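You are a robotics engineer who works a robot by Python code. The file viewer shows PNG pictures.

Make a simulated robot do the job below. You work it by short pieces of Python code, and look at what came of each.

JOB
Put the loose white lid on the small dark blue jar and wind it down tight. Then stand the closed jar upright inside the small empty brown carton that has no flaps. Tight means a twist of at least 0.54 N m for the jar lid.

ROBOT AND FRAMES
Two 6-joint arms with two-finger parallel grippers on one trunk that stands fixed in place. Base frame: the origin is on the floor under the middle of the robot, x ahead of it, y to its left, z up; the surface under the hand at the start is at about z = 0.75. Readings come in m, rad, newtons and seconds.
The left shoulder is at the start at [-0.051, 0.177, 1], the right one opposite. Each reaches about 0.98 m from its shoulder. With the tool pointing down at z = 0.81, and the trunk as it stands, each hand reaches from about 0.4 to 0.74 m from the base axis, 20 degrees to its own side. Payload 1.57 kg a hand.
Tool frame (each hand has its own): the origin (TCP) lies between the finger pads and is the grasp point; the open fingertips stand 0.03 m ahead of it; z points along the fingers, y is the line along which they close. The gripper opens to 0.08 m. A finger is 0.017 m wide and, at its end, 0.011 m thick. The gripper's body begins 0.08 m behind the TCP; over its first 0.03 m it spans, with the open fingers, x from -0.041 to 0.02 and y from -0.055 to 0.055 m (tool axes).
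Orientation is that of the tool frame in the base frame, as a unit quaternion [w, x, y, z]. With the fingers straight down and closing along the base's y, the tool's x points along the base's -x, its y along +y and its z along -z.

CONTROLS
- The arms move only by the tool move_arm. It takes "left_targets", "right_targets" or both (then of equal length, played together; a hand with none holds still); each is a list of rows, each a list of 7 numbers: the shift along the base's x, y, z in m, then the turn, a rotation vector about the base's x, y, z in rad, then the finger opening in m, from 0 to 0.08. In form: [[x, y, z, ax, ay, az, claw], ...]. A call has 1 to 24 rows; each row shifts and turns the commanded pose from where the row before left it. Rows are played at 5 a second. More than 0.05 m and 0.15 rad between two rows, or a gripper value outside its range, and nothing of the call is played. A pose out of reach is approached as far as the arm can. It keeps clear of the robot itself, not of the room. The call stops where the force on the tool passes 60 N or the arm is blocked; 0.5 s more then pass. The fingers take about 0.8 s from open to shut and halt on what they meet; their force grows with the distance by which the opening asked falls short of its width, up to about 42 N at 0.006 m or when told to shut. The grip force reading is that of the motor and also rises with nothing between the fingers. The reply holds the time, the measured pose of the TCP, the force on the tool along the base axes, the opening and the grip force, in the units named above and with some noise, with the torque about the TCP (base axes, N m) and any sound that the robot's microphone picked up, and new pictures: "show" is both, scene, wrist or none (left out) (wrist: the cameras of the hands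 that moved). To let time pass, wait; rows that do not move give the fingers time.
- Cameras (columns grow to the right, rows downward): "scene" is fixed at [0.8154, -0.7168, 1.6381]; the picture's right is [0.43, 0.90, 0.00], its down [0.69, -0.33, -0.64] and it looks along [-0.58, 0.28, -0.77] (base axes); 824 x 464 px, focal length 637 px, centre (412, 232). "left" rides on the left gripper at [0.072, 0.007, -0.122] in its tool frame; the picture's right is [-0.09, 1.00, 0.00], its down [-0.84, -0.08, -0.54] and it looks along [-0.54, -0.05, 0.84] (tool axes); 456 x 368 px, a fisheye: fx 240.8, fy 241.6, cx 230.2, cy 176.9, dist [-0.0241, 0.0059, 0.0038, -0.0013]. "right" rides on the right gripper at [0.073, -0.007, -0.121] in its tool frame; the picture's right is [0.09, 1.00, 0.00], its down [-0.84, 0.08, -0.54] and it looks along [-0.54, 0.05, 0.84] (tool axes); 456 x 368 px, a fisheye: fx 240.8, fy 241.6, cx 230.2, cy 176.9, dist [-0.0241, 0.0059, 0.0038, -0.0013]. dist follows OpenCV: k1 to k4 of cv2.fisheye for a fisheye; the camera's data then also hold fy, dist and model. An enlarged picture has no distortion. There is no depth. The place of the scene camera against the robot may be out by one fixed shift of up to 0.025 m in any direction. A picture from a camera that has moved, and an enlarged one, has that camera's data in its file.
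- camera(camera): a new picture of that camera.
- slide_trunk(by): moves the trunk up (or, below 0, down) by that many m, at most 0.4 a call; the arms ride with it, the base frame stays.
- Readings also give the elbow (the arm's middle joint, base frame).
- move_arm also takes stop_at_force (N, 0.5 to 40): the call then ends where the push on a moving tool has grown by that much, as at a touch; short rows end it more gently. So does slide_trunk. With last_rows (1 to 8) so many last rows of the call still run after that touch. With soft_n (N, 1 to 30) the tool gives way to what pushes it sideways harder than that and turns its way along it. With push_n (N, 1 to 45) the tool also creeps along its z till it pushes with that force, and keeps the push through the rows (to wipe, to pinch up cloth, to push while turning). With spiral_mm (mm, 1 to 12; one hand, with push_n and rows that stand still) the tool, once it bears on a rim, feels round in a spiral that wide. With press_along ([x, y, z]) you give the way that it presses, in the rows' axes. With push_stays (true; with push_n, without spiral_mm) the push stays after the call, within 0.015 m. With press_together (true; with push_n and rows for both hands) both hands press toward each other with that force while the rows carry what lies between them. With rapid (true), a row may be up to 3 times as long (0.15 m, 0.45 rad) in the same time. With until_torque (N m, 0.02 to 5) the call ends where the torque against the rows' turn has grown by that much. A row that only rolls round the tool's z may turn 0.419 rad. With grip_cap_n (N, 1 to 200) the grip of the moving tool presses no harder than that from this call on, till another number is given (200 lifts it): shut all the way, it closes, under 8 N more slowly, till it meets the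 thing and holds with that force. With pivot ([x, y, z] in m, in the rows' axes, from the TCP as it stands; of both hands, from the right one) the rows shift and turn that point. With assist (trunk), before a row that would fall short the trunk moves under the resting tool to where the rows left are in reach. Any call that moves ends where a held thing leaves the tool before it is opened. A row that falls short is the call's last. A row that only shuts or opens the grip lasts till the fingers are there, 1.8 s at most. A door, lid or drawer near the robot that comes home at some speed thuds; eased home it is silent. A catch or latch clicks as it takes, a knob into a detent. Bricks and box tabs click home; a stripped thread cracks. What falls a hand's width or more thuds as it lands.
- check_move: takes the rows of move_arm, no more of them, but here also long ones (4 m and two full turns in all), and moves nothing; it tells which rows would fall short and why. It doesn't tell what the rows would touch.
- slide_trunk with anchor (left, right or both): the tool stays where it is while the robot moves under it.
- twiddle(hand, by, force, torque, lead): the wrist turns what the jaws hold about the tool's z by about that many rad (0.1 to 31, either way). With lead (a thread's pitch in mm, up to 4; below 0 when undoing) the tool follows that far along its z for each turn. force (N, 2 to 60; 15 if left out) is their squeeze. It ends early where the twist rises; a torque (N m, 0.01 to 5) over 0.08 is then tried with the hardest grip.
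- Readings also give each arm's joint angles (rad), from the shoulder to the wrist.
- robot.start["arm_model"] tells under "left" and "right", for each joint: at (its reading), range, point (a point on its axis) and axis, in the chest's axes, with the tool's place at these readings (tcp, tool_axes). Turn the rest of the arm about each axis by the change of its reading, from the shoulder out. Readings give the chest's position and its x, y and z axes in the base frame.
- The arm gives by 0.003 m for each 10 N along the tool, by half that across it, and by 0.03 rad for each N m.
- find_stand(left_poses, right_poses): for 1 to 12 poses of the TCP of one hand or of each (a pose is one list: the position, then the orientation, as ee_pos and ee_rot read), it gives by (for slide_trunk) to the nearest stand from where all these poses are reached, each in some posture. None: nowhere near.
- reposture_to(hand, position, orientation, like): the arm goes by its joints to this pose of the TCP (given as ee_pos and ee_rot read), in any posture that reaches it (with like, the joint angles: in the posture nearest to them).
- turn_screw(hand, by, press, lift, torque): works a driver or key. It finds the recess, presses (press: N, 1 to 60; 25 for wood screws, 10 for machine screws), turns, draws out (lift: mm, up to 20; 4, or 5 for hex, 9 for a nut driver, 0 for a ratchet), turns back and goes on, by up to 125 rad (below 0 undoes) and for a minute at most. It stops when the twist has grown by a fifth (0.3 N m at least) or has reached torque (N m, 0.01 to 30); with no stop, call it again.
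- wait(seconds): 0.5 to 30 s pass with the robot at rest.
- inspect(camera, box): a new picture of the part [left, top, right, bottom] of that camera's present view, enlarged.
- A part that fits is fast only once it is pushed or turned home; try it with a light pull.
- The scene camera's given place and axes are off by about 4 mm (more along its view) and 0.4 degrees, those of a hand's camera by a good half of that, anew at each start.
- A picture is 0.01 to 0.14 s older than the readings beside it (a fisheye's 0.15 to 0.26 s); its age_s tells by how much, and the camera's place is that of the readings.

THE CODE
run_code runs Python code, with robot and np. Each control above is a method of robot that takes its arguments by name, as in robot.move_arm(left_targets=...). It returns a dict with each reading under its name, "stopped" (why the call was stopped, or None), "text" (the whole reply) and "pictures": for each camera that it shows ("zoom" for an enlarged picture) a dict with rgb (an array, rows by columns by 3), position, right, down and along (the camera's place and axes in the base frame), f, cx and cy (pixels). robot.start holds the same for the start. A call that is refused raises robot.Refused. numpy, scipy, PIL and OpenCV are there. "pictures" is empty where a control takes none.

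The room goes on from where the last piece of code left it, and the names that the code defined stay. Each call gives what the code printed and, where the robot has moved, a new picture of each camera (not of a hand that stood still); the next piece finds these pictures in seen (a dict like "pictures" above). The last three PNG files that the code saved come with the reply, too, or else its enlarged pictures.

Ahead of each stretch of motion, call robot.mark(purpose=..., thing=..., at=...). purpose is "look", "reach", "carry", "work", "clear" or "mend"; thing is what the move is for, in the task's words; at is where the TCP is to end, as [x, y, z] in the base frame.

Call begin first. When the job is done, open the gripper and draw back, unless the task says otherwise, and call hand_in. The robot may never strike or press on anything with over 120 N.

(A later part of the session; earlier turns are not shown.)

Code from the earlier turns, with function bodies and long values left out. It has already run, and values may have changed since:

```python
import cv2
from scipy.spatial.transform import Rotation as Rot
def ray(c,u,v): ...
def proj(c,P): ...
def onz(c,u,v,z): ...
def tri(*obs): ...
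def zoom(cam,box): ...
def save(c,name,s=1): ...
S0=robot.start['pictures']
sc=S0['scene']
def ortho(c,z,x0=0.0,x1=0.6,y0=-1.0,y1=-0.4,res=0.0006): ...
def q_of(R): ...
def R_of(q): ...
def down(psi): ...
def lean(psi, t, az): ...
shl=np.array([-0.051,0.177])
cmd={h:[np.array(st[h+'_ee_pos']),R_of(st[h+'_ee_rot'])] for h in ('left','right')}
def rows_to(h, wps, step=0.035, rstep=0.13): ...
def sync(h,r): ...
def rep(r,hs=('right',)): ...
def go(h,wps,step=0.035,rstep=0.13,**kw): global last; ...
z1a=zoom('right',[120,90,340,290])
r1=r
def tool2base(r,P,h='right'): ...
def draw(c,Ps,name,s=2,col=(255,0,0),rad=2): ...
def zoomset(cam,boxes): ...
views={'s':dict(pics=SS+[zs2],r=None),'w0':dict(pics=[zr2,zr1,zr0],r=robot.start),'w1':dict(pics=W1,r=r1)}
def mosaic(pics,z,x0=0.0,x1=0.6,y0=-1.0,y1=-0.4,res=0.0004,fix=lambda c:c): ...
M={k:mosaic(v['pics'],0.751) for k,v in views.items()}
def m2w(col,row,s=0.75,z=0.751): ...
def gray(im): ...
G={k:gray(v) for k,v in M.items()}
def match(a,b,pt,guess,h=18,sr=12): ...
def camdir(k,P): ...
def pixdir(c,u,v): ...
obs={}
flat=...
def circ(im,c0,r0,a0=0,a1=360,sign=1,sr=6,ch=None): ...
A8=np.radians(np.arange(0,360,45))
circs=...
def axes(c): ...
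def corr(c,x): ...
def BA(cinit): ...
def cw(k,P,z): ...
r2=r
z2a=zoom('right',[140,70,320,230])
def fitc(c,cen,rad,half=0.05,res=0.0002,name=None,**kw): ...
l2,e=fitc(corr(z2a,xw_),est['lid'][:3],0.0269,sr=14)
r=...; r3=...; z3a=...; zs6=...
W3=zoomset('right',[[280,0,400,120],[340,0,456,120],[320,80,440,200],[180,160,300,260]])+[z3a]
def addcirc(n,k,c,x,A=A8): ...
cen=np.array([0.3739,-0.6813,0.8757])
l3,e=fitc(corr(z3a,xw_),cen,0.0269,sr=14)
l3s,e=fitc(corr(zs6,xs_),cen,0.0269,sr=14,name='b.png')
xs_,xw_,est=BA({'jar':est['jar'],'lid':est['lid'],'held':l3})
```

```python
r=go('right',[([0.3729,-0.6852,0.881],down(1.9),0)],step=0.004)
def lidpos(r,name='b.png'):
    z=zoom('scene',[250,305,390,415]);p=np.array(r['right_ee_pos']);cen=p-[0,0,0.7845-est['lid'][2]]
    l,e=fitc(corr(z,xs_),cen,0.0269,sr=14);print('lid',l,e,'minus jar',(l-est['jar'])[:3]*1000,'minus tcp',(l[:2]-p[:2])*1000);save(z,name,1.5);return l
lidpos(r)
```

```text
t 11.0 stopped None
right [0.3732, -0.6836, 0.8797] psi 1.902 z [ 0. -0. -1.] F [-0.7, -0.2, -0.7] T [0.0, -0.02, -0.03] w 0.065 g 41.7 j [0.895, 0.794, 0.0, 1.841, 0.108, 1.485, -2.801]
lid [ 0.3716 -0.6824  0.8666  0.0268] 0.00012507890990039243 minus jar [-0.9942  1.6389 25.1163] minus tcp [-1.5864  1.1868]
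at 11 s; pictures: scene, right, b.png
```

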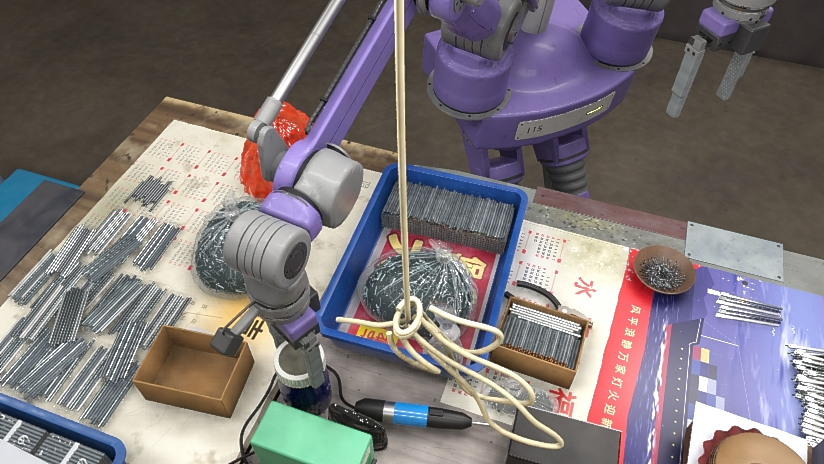

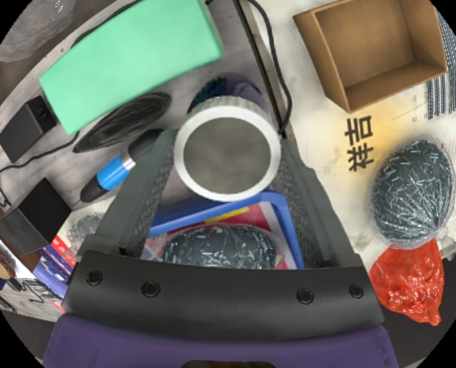

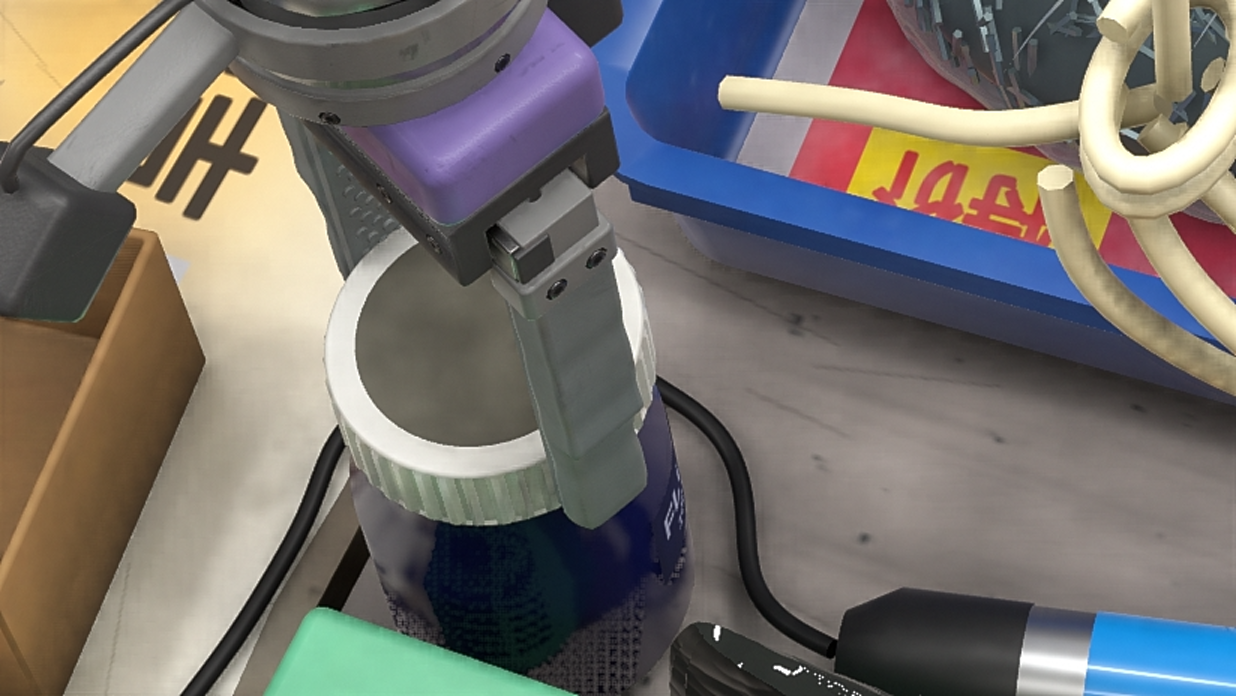

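```python
r=go('right',[([0.3733,-0.6864,0.8795],down(1.9),0),([0.3733,-0.6864,0.857],down(1.9),0)],step=0.0022,stop_at_force=4)
print(r['text'][:300])
lidpos(r)
z4a=zoom('right',[140,60,320,220]); save(z4a,'a.png',2)
```

```text
t 12.4 stopped stopped in row 5 (right hand): the force on the tool changed by as much as was asked; the commanded pose now lies on the row's line, as far along as the tool got
right [0.374, -0.6855, 0.8761] psi 1.902 z [ 0. -0. -1.] F [-0.1, 0.8, -0.5] T [0.02, -0.02, 0.01] w 0.065 g 42.1 j [0.895, 0.801, 0.0, 1.847, 0.108, 1.485, -2.801]
t: 12.4
left_ee_pos: [0.3453, -0.0565, 1.0867]
left_ee_rot: [-0.001, 0.0, 1.0, 0.001]
left_ft_force: [0.1, -0.1, 0.1]
left_ft_torque: [0.02, -0.01, -0.01]
left_gripper_width: 0.0802
left_grasp_force: 0.0
left_joint angles: [-0.586, 0.016, 0.0, 1.529, -0.075, 1.457, 0.592]
left_elbow: [-0.0001, 0.175
lid [ 0.3717 -0.6832  0.863   0.0268] 0.0006392954921074505 minus jar [-0.9215  0.8476 21.5163] minus tcp [-2.3137  2.2955]
at 12 s; pictures: scene, right, b.png, a.png
```

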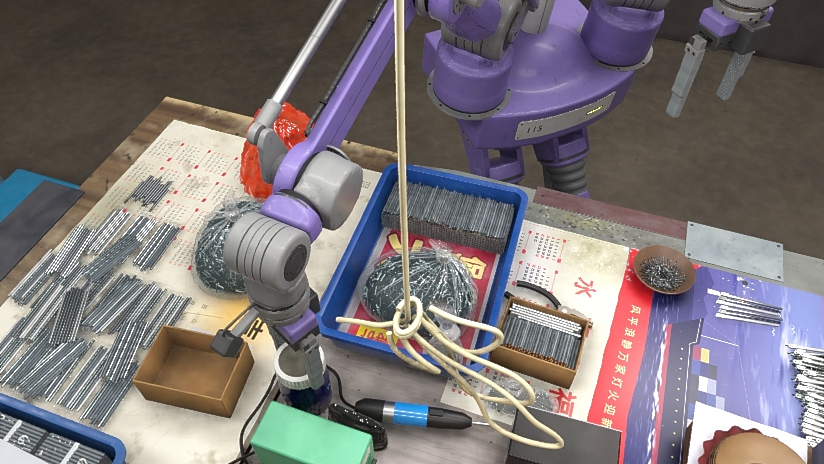

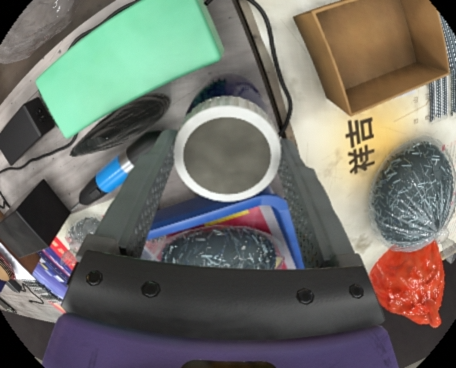

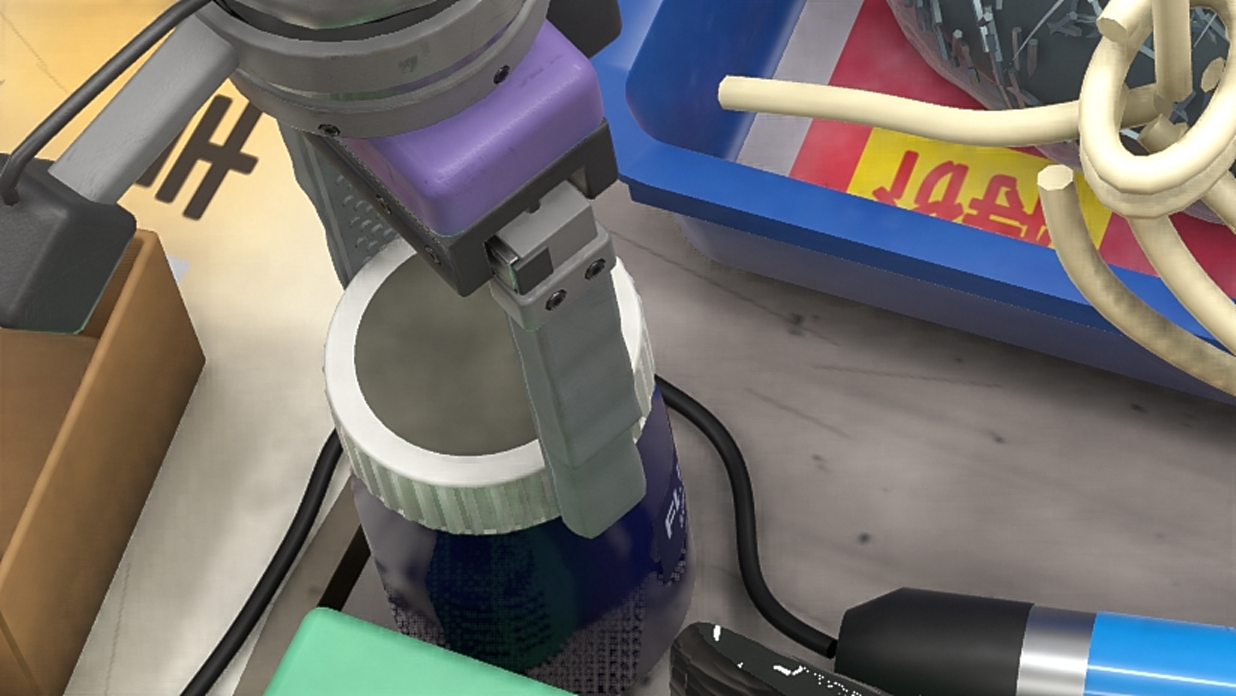

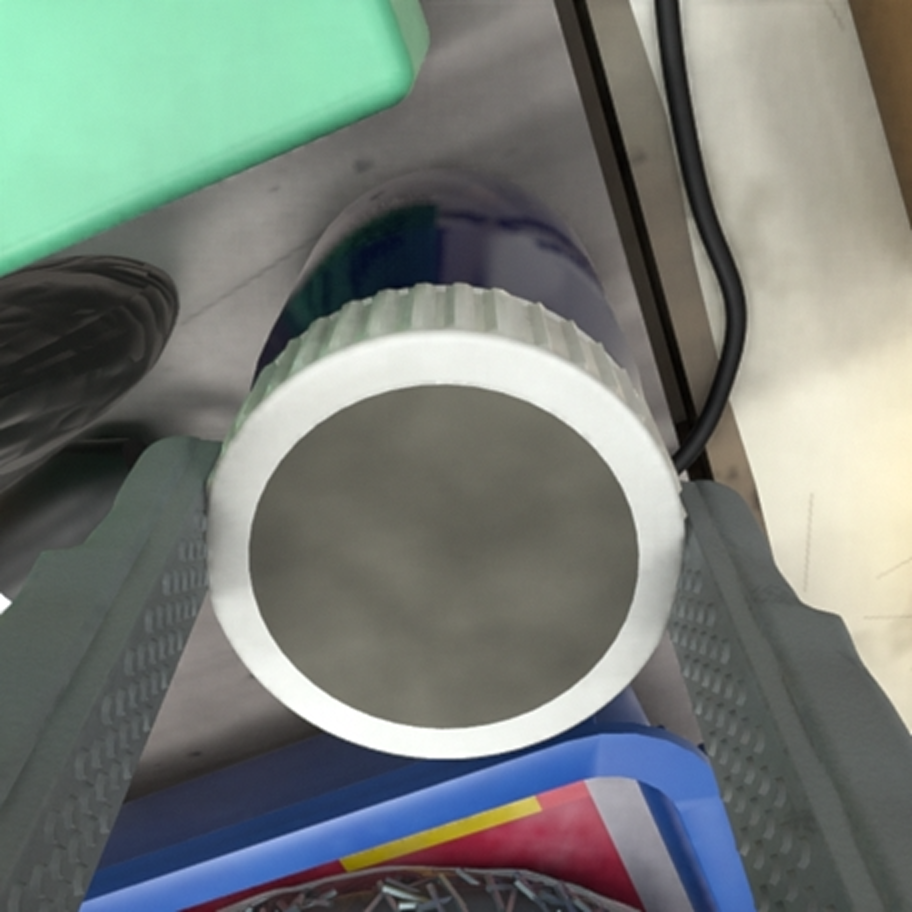

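```python
robot.mark(purpose='work',thing='white lid on the dark blue jar',at=[0.3745,-0.686,0.863])
r=robot.move_arm(right_targets=[[0.0009,-0.0008,0,0,0,0,0]]);rep(r)
r=robot.move_arm(right_targets=[[0,0,0,0,0,0,0]]*3,push_n=8,spiral_mm=3);rep(r);print(r['text'][-500:])
lidpos(r)
z4a=zoom('right',[140,60,320,220]); save(z4a,'a.png',2)
```

```text
t 12.9 stopped None
right [0.375, -0.6844, 0.8756] psi 1.902 z [ 0. -0. -1.] F [-1.2, 0.2, 0.3] T [-0.01, -0.01, 0.0] w 0.065 g 41.4 j [0.894, 0.805, 0.0, 1.843, 0.108, 1.485, -2.8]
t 31.2 stopped None
right [0.3732, -0.6837, 0.8601] psi 1.885 z [-0.0024 -0.0032 -1.    ] F [-3.0, -1.8, 7.3] T [0.02, 0.1, 0.04] w 0.065 g 42.4 j [0.89, 0.815, 0.0, 1.887, 0.101, 1.485, -2.775]
]
right_ft_torque: [0.02, 0.1, 0.04]
right_gripper_width: 0.065
right_grasp_force: 42.4
right_joint angles: [0.89, 0.815, 0.0, 1.887, 0.101, 1.485, -2.775]
right_elbow: [0.1353, -0.3704, 1.2104]
right joints allow a turn about the tool's z of: [5.76, -0.175]
the right tool went since the first touch: [-0.0025, 0.0021, 0.0]
trunk travel left (down, up): [-0.282, 0.046]
chest position: [-0.0814, 0.0009, 1.0035]
chest axes: [[0.9908, -0.0001, -0.1352], [0.0, 1.0, -0.0005], [0.1352, 0.0005, 0.9908]]
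lid [ 0.3702 -0.6815  0.847   0.0271] 0.0011733874644333298 minus jar [-2.424   2.5696  5.5163] minus tcp [-3.0162  2.2175]
at 31 s; pictures: scene, right, b.png, a.png
```

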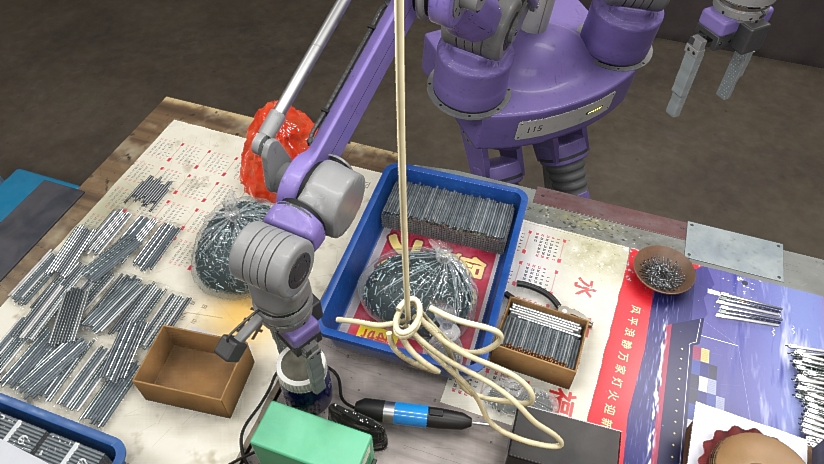

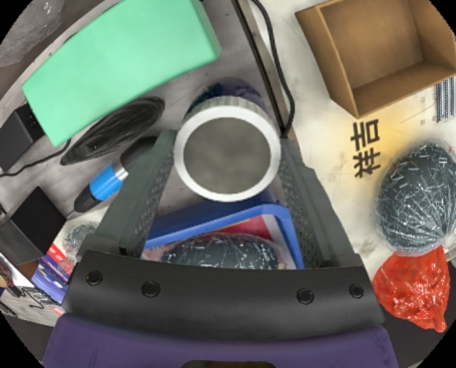

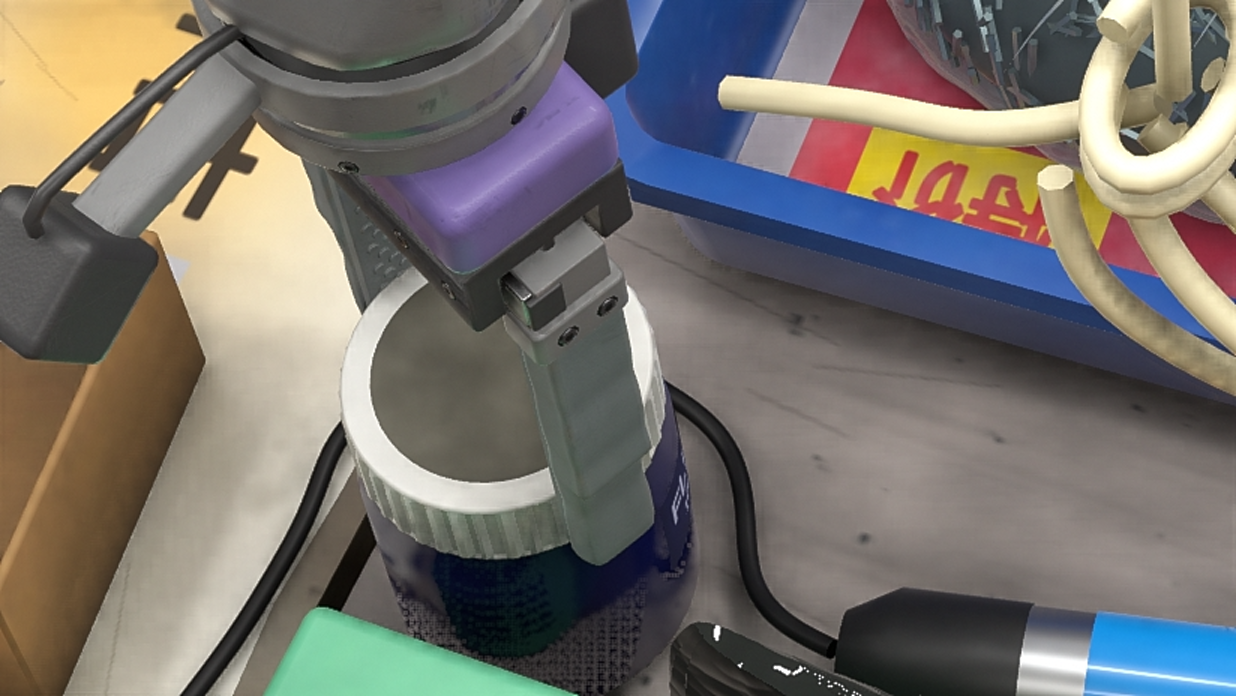

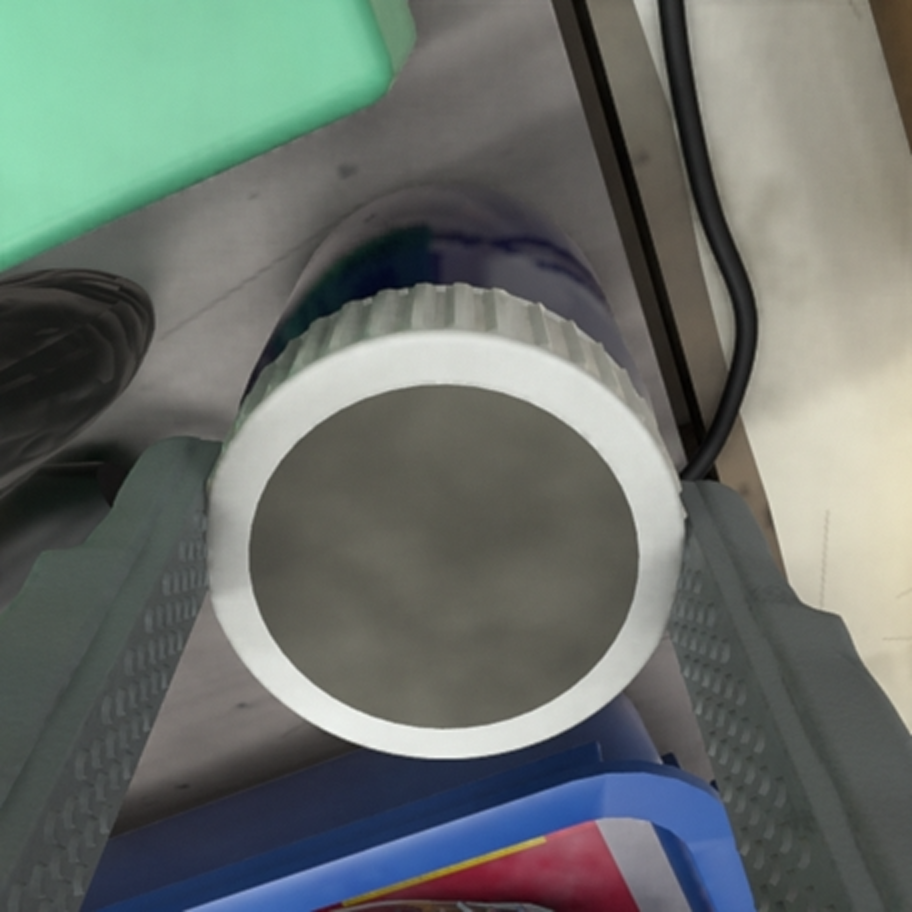

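```python
robot.mark(purpose='work',thing='white lid: wind it down',at=[0.373,-0.684,0.858])
r=robot.move_arm(right_targets=[[0,0,0,0,0,-0.199,0]]*18,push_n=15,until_torque=0.5);rep(r);print(r['text'][-600:])
z=zoom('scene',[250,305,390,415]);save(z,'b.png',1.5)
z4a=zoom('right',[140,60,320,220]); save(z4a,'a.png',2)
```

```text
t 35.3 stopped None
right [0.3729, -0.6807, 0.8584] psi -1.678 z [ 0.0015  0.0013 -1.    ] F [2.8, 1.7, 14.2] T [-0.02, 0.06, 0.08] w 0.065 g 41.8 j [0.89, 0.819, 0.0, 1.892, 0.11, 1.487, 0.784]
 1.457, 0.592]
left_elbow: [-0.0001, 0.1753, 1.3397]
right_ee_pos: [0.3729, -0.6807, 0.8584]
right_ee_rot: [0.0, 0.744, 0.668, 0.001]
right_ft_force: [2.8, 1.7, 14.2]
right_ft_torque: [-0.02, 0.06, 0.08]
right_gripper_width: 0.065
right_grasp_force: 41.8
right_joint angles: [0.89, 0.819, 0.0, 1.892, 0.11, 1.487, 0.784]
right_elbow: [0.1374, -0.3721, 1.2104]
right joints allow a turn about the tool's z of: [2.094, -3.665]
trunk travel left (down, up): [-0.282, 0.046]
chest position: [-0.0815, 0.0011, 1.0047]
chest axes: [[0.9908, -0.0002, -0.1352], [0.0, 1.0, -0.0013], [0.1352, 0.0013, 0.9908]]
at 35 s; pictures: scene, right, b.png, a.png
```

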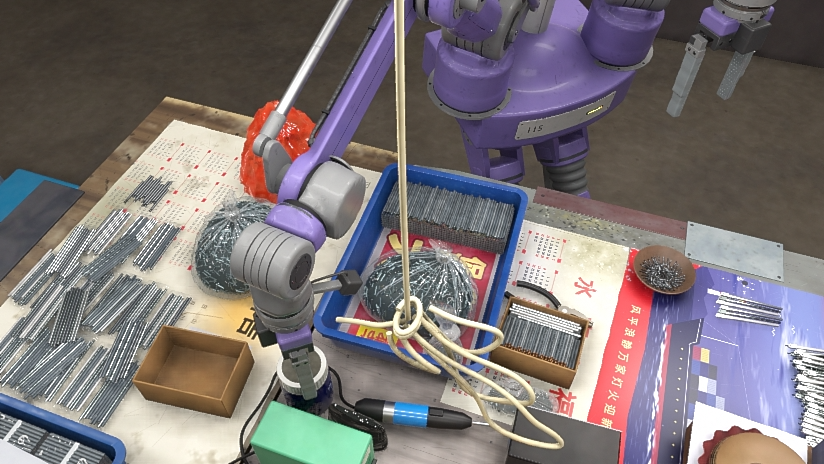

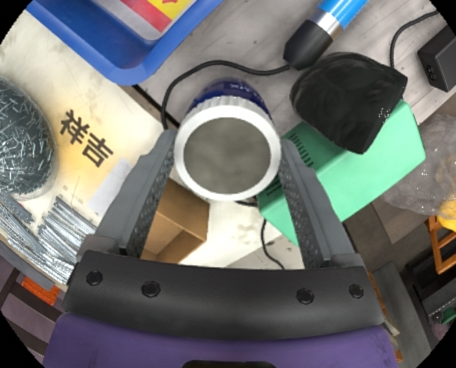

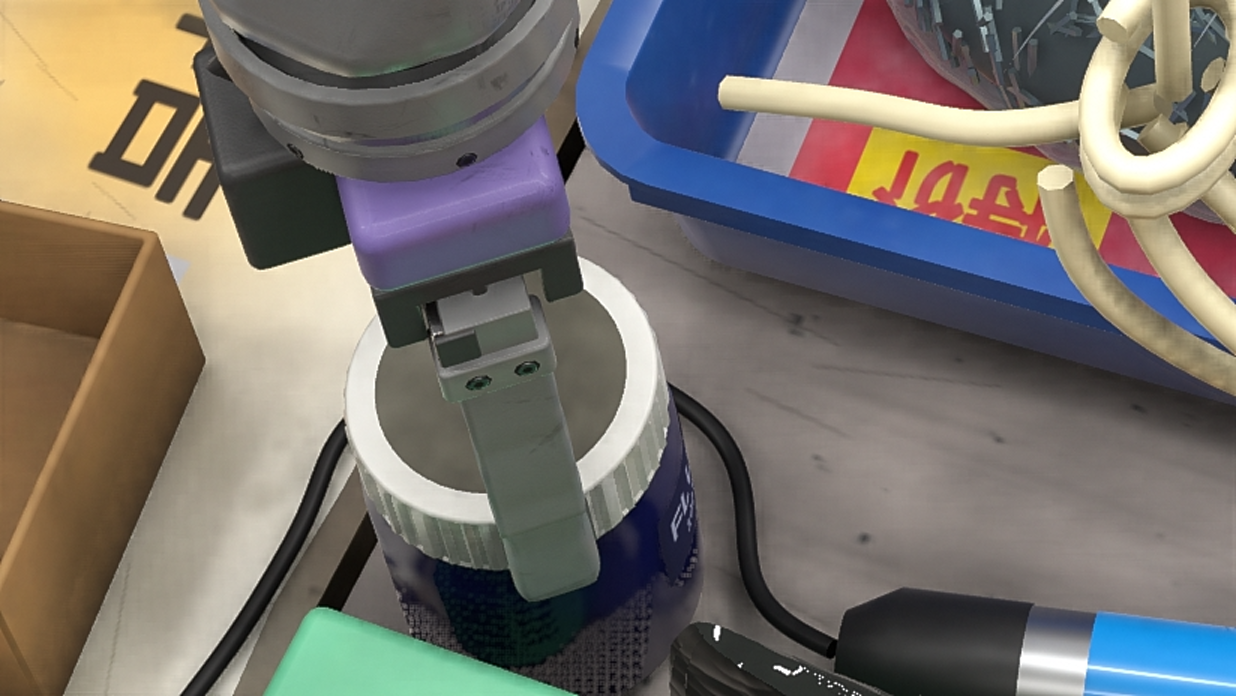

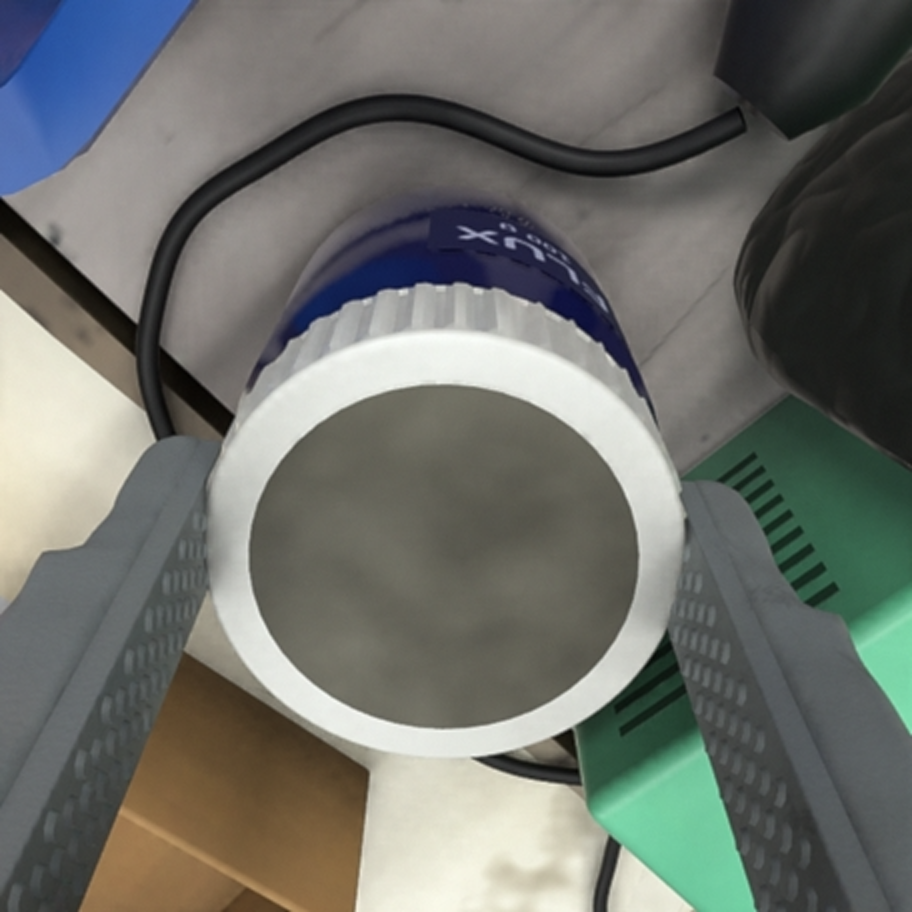

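```python
r=robot.move_arm(right_targets=[[0,0,0,0,0,0,0.076]]);rep(r)
dz=float(np.clip(0.8580-r['right_ee_pos'][2],-0.005,0.006))
if abs(dz)<0.001: dz=0
r=robot.move_arm(right_targets=[[0,0,dz,0,0,0.2,0.076]]+[[0,0,0,0,0,0.37,0.076]]*9);rep(r)
z=zoom('scene',[250,305,390,415]);save(z,'b.png',1.5)
z5a=zoom('right',[140,60,320,220]); save(z5a,'a.png',2)
```

```text
t 36.6 stopped None
right [0.3747, -0.681, 0.8576] psi -1.678 z [ 0.0002  0.0028 -1.    ] F [-0.2, -0.4, 0.0] T [0.04, 0.0, 0.0] w 0.0761 g 0.0 j [0.89, 0.817, 0.0, 1.89, 0.108, 1.485, 0.785]
t 39.0 stopped None
right [0.3737, -0.6815, 0.852] psi 1.852 z [ 0. -0. -1.] F [-0.3, 0.8, -0.4] T [-0.01, 0.0, 0.02] w 0.0761 g 0.1 j [0.887, 0.824, 0.0, 1.904, 0.105, 1.485, -2.744]
at 39 s; pictures: scene, right, b.png, a.png
```

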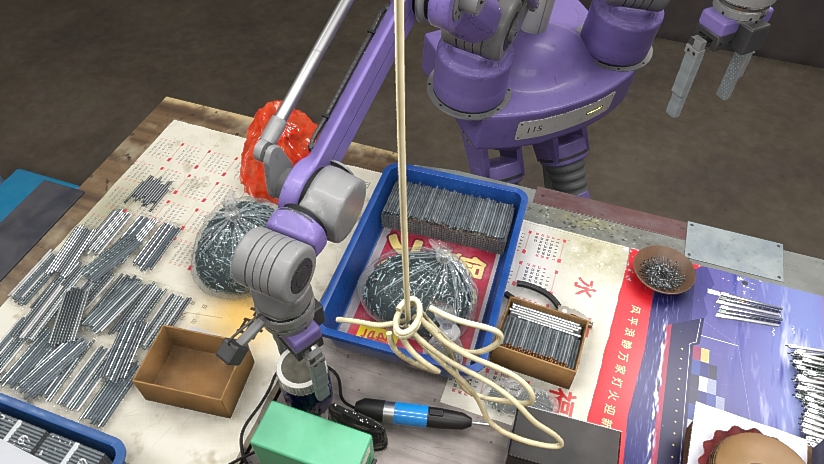

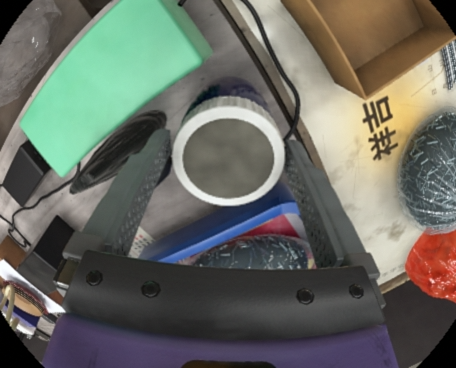

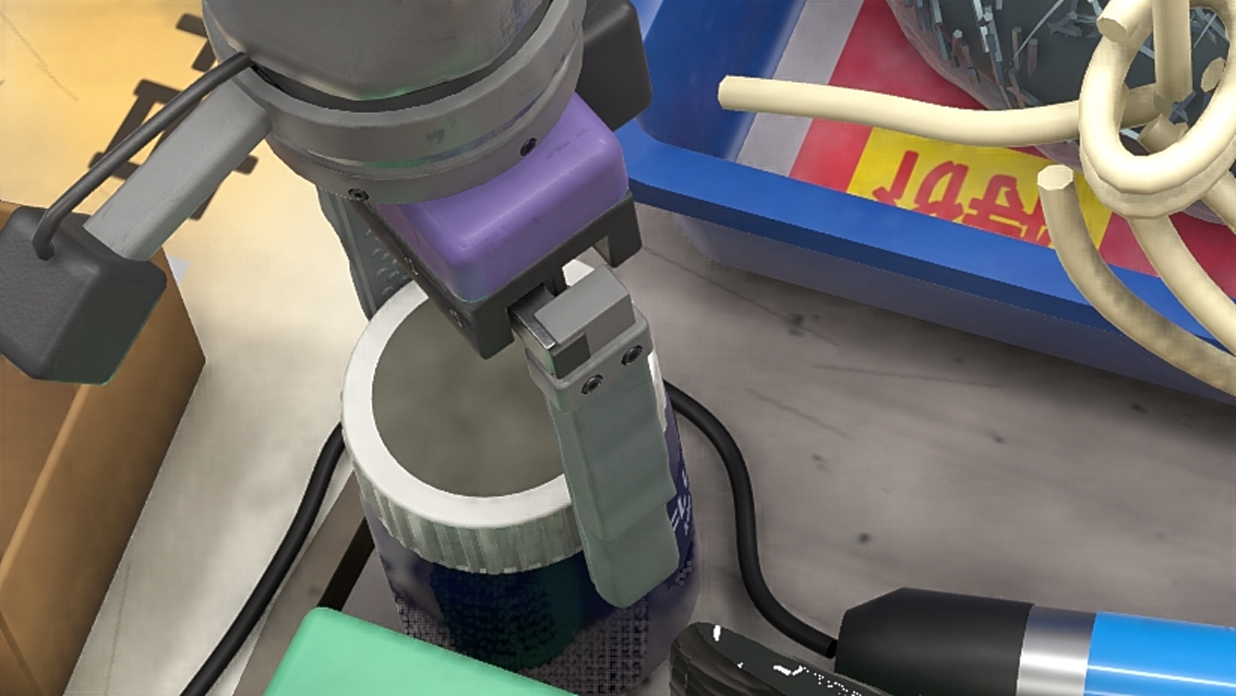

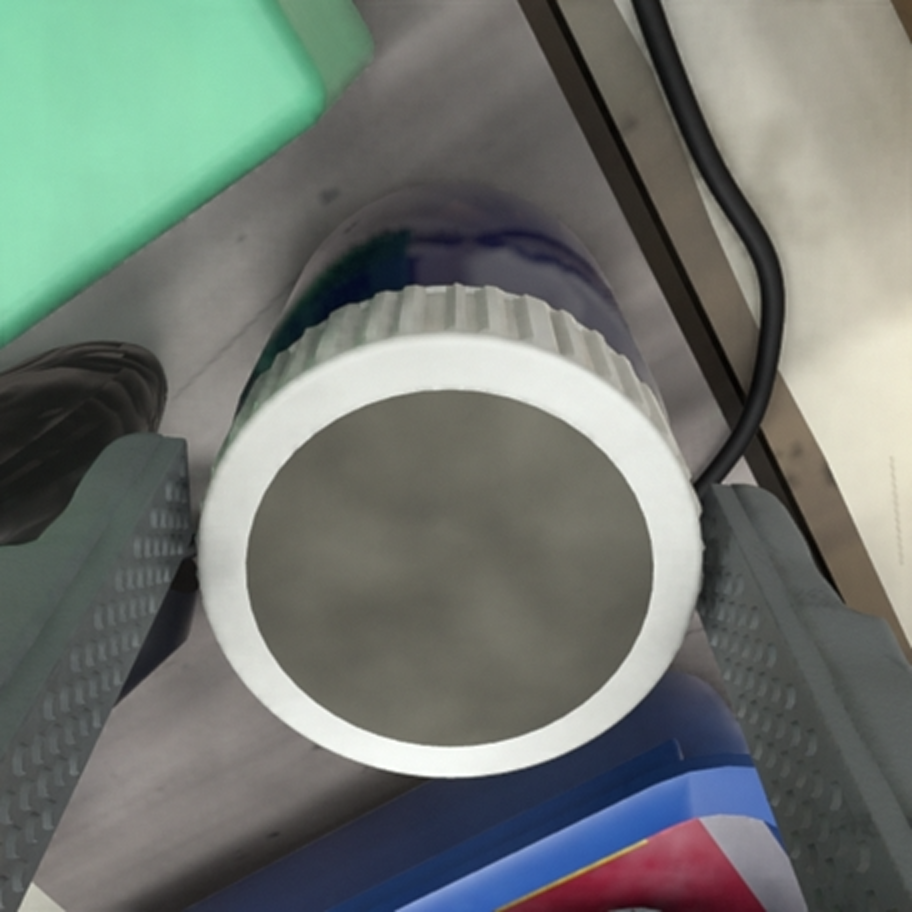

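```python
r5=r
# camera in the tool frame (averaged)
pp=[];BB=[]
for rr,c in ((robot.start,S0['right']),(r1,z1a),(r2,z2a),(r3,z3a),(r5,z5a)):
    Ri=R_of(rr['right_ee_rot']).inv();pp.append(Ri.apply(c['position']-np.array(rr['right_ee_pos'])));BB.append(Ri.as_matrix()@axes(c))
pT=np.mean(pp,0);BT=np.mean(BB,0);print(pT)
def lid_in_tool(c,zg=0.011):
    F=np.diag([-1,1,-1.]);d=dict(c);d['position']=F@pT;d['right'],d['down'],d['along']=(F@BT).T;d=corr(d,xw_)
    l,e=fitc(d,np.array([0,0,-zg]),0.0269,sr=18,sign=1)
    s=0.0269/l[3];P=d['position']+(l[:3]-d['position'])*s
    return F@P*1000,e
print('before grasp',lid_in_tool(z2a),'held',lid_in_tool(z3a),'now',lid_in_tool(z5a,0.007))
```

```text
[ 0.073  -0.0069 -0.1219]
before grasp (array([-1.7953, -0.7491, 13.3679]), np.float64(3.586303410489507e-05)) held (array([-2.1213, -0.5883, 12.3469]), np.float64(4.945800237898084e-05)) now (array([-0.5963,  0.1102,  6.0398]), np.float64(5.654186797951582e-05))
at 39 s; pictures: none, as the robot has not moved
```

```python
r=robot.move_arm(right_targets=[[0,0,0.004,0,0,0,0.076],[0,0,0,0,0,0,0]]);rep(r)
zb=zoom('scene',[270,345,350,420]);save(zb,'c.png',1)
if abs(r['right_gripper_width']-0.065)<0.002:
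    r=robot.move_arm(right_targets=[[0,0,0,0,0,-0.147,0]]*24,push_n=22,until_torque=0.22);rep(r);print(r['text'][-400:])
z=zoom('scene',[270,345,350,420]);save(z,'b.png',1)
z6a=zoom('right',[140,60,320,220]); save(z6a,'a.png',2);print(lid_in_tool(z6a))
```

```text
t 40.2 stopped None
right [0.3737, -0.6822, 0.8565] psi 1.850 z [ 0. -0. -1.] F [-0.3, 0.9, -0.4] T [-0.03, 0.02, 0.03] w 0.0658 g 42.1 j [0.888, 0.82, 0.0, 1.894, 0.105, 1.485, -2.744]
t 42.3 stopped stopped in row 8 (right hand): the torque grew by the amount asked; the commanded pose is now the measured one
right [0.3723, -0.6822, 0.856] psi 0.889 z [-0.0018 -0.0009 -1.    ] F [-0.6, 0.4, 3.3] T [0.03, -0.02, -0.04] w 0.0658 g 41.6 j [0.89, 0.82, 0.0, 1.895, 0.105, 1.487, -1.784]
487, -1.784]
right_elbow: [0.1369, -0.3712, 1.2082]
right joints allow a turn about the tool's z of: [4.712, -1.222]
trunk travel left (down, up): [-0.282, 0.046]
chest position: [-0.0813, -0.0011, 1.0031]
chest axes: [[0.9908, 0.0, -0.1356], [0.0, 1.0, -0.0002], [0.1356, 0.0002, 0.9908]]
stopped in row 8 (right hand): the torque grew by the amount asked; the commanded pose is now the measured one
(array([-0.7868, -0.6067, 10.4536]), np.float64(4.9537219730314066e-05))
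at 42 s; pictures: scene, right, c.png, b.png, a.png
```

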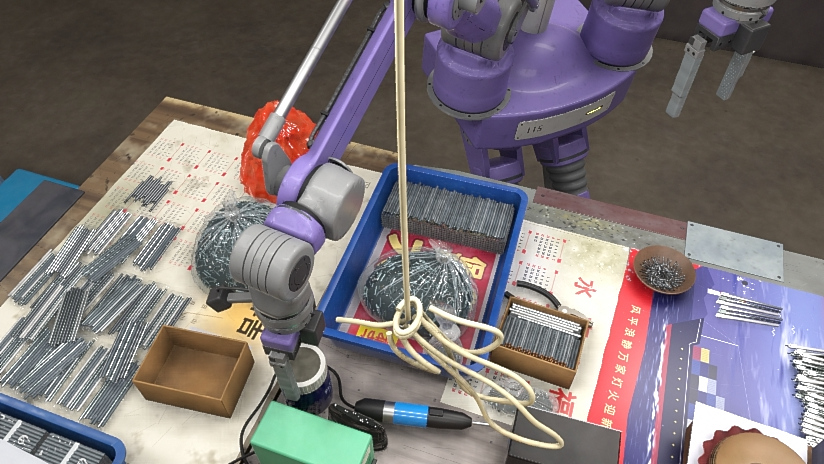

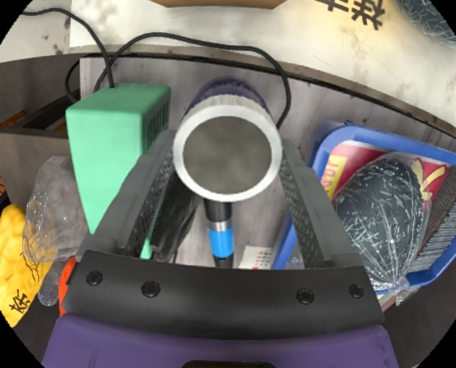

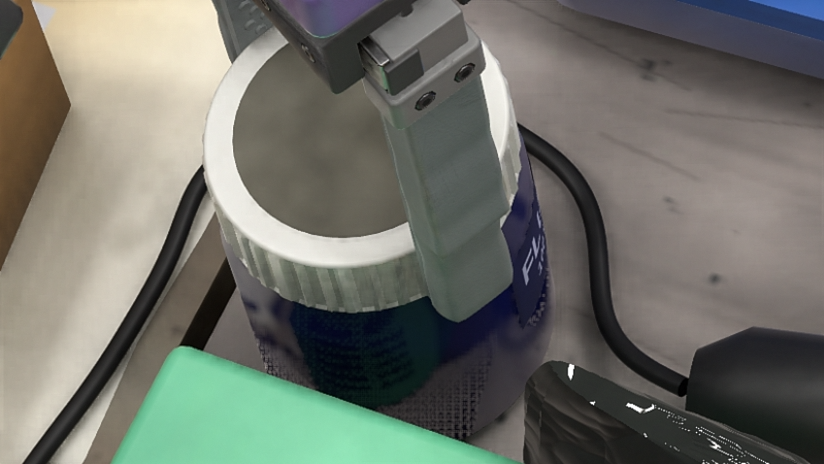

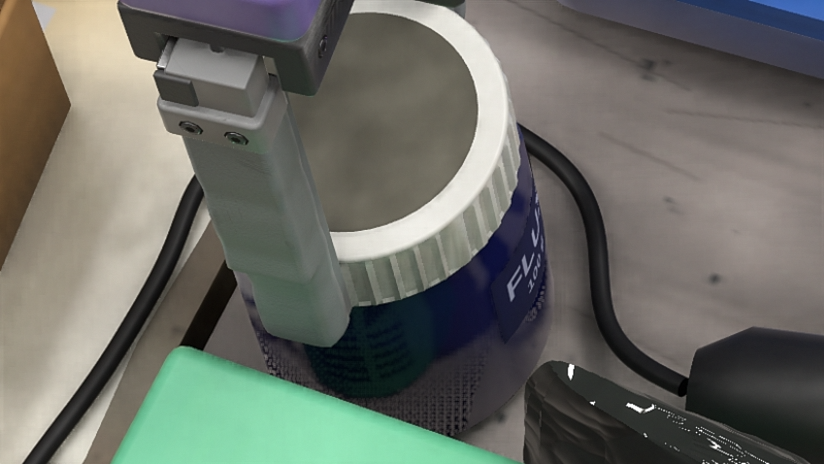

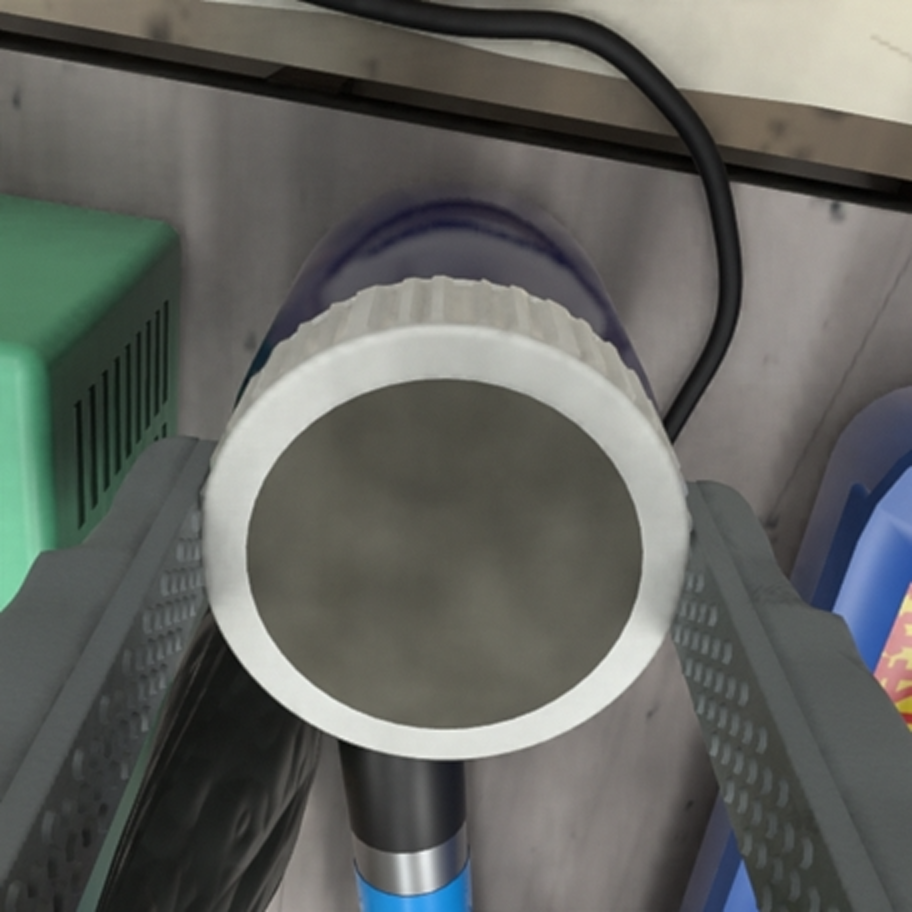

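```python
robot.mark(purpose='work',thing='white lid: tighten it, jar pinned to the table',at=[0.3725,-0.682,0.856])
r=robot.move_arm(right_targets=[[0,0,0,0,0,0,0]]*3+[[0,0,0,0,0,-0.05,0]]*6,push_n=40,until_torque=0.9);rep(r);print(r['text'][-300:])
z=zoom('scene',[270,345,350,420]);save(z,'b.png',1)
z7a=zoom('right',[140,60,320,220]); save(z7a,'a.png',2);print(lid_in_tool(z7a))
```

```text
t 45.2 stopped None
right [0.37, -0.6819, 0.8558] psi 0.609 z [-0.0025  0.0013 -1.    ] F [-1.4, 0.2, 39.8] T [0.14, 0.01, 0.44] w 0.0658 g 42.3 j [0.892, 0.826, 0.0, 1.902, 0.105, 1.491, -1.504]
2, 0.105, 1.491, -1.504]
right_elbow: [0.1357, -0.3703, 1.2109]
right joints allow a turn about the tool's z of: [4.363, -1.396]
trunk travel left (down, up): [-0.282, 0.046]
chest position: [-0.0824, 0.0029, 1.0042]
chest axes: [[0.991, -0.0004, -0.1339], [0.0, 1.0, -0.003], [0.1339, 0.003, 0.991]]
(array([-0.772 , -0.6052, 10.4136]), np.float64(4.8411887347955945e-05))
at 45 s; pictures: scene, right, b.png, a.png
```

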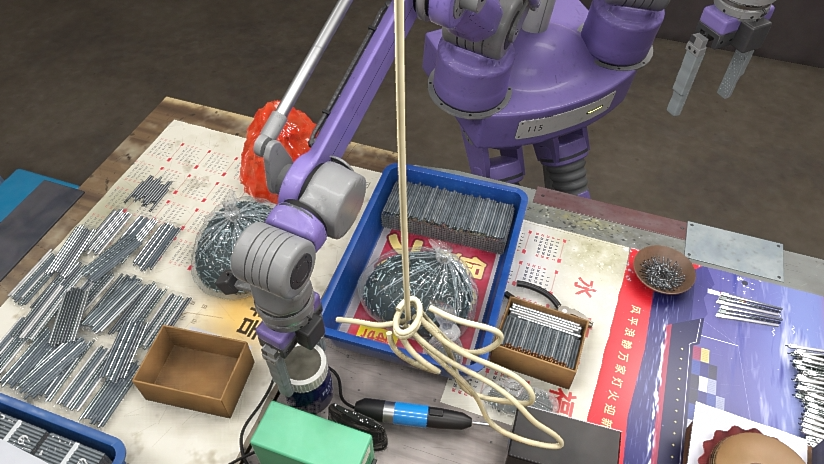

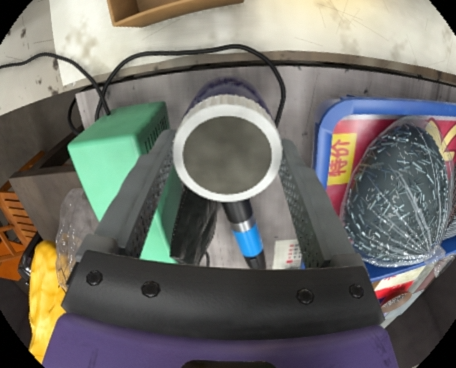

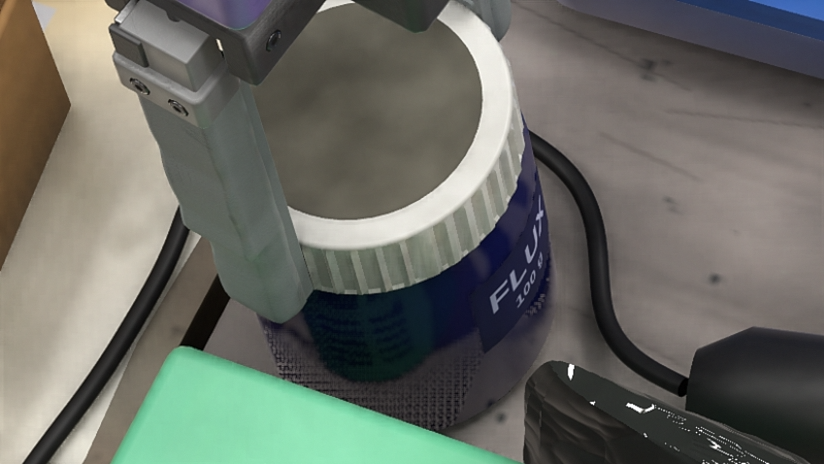

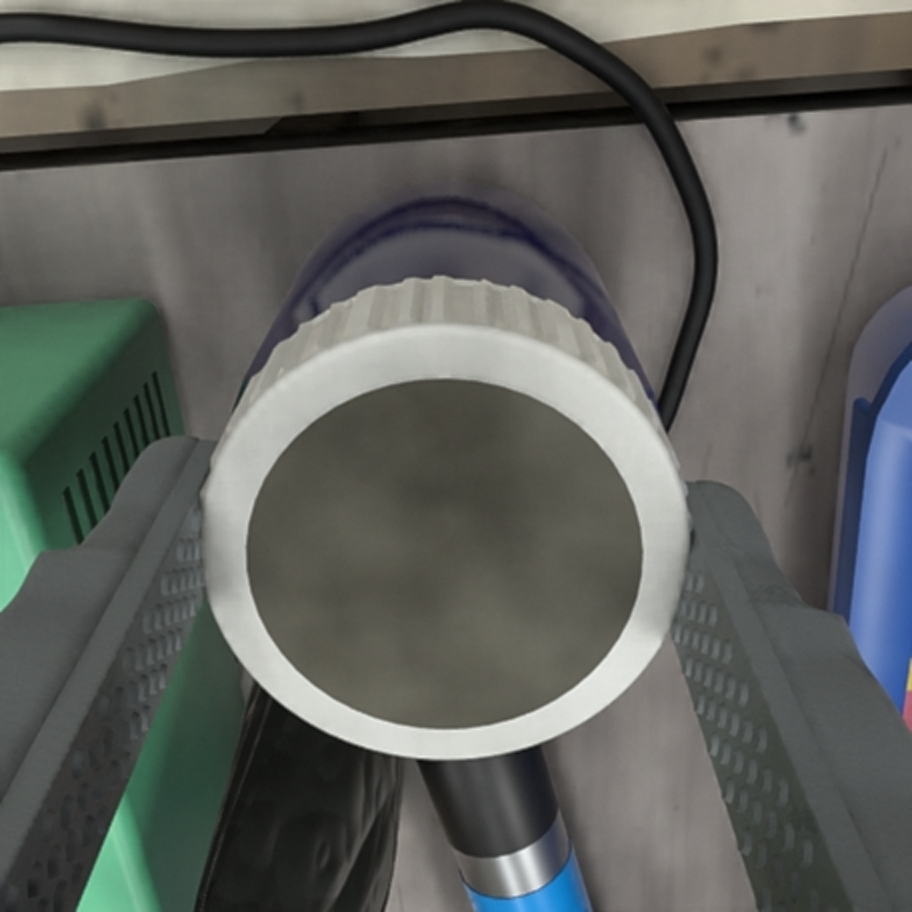

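```python
from scipy.interpolate import CubicSpline
from scipy.spatial.transform import Slerp
sync('right',r);sync('left',r);print(cmd['left'][0])
MEET=np.array([0.32,-0.44,1.045]);aL=np.arctan2(MEET[1]-shl[1],MEET[0]-shl[0]);dL=np.array([np.cos(aL),np.sin(aL),0])
RL=lean(aL,np.pi/2,aL);print(aL,RL.as_matrix())
PL=MEET-[0,0,0.856-0.749-0.036]
def curve(pts,Ra,Rb,n,claw,ease=0.5):
    pts=np.array(pts,float);s=np.r_[0,np.cumsum(np.linalg.norm(np.diff(pts,axis=0),axis=1))];s/=s[-1]
    cs=CubicSpline(s,pts,bc_type='natural');t=np.linspace(0,1,n+1);t=np.clip(t-ease*np.sin(2*np.pi*t)/(2*np.pi),0,1)
    P=cs(t);Q=Slerp([0,1],Rot.concatenate([Ra,Rb]))(t)
    return [[float(x) for x in list(P[i+1]-P[i])+list((Q[i+1]*Q[i].inv()).as_rotvec())+[claw]] for i in range(n)],P
rr_,Pr=curve([cmd['right'][0],[0.366,-0.682,0.92],[0.33,-0.66,0.995],[0.305,-0.56,1.04],MEET],cmd['right'][1],down(0.6),20,0.0)
rl_,Pl=curve([cmd['left'][0],[0.31,-0.2,1.02],PL-0.085*dL],cmd['left'][1],RL,20,0.08)
print(np.abs(np.array(rl_)).max(0),PL-0.085*dL)
print(robot.check_move(left_targets=rl_+[list(0.085*dL)+[0,0,0,0.08]]+[[0,0,0,0,0,0,0.0]],right_targets=rr_+[[0]*7]+[[0,0,0,0,0,-0.8,0]])['text'])
print('bag top',tri((sc,447,333),(S0['right'],585/2.5,613/2.5)))
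```

```text
[ 0.3433 -0.0541  1.0864]
-1.0294239921294874 [[-0.      0.857   0.5153]
 [-0.      0.5153 -0.857 ]
 [-1.     -0.      0.    ]]
[0.005  0.0235 0.0091 0.0595 0.1057 0.0596 0.08  ] [ 0.2762 -0.3672  0.974 ]
left hand would fall short: row 19, 20, 21 (row 19: the arm can't take that pose from this posture; short by 0.007 m and 0.035 rad; another posture of the arm reaches the last pose; with assist the robot looks for a place from which the rows are in reach)
bag top (array([ 0.4103, -0.4724,  0.8465]), [0.0034763425409249818, 0.0034763425409250768])
at 45 s; pictures: scene
```

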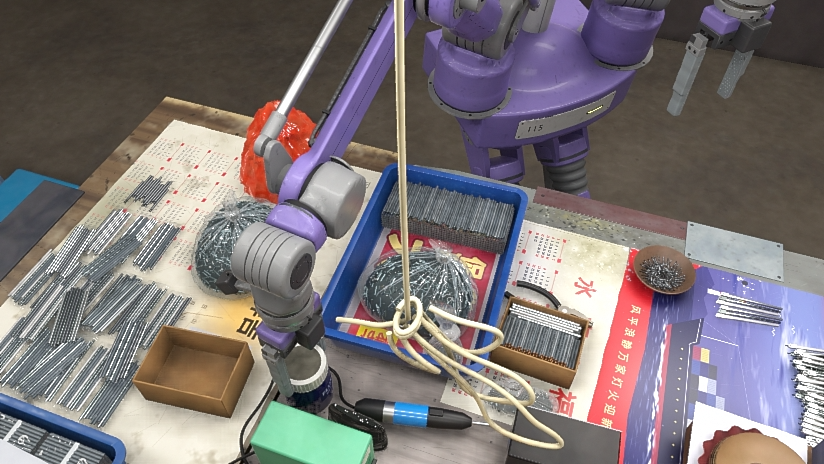

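```python
def plan(MEET,t,psi=-0.3,n=20,start=None):
    MEET=np.array(MEET);aL=np.arctan2(MEET[1]-shl[1],MEET[0]-shl[0]);RL=lean(aL,t,aL);dL=RL.as_matrix()[:,2];PL=MEET-[0,0,0.856-0.749-0.034]
    rr_,Pr=curve((start or [cmd['right'][0],[0.366,-0.682,0.92]])+[[0.335,-0.665,0.985],[0.31,-0.58,MEET[2]-0.005],MEET],cmd['right'][1],down(psi),n,0.0)
    rl_,Pl=curve([cmd['left'][0],[0.315,-0.21,1.04],PL-0.085*dL],cmd['left'][1],RL,n,0.08)
    return rr_,rl_,PL,RL,dL
for t in (1.1,1.2,1.3):
    rr_,rl_,PL,RL,dL=plan([0.32,-0.46,1.02],t)
    print(t,robot.check_move(left_targets=rl_+[list(0.085*dL)+[0,0,0,0.08]]+[[0,0,0,0,0,0,0.0]],right_targets=rr_+[[0]*7]+[[0,0,0,0,0,-0.8,0]])['text'])
```

```text
1.1 every row is in reach
1.2 every row is in reach
1.3 every row is in reach
at 45 s; pictures: scene
```

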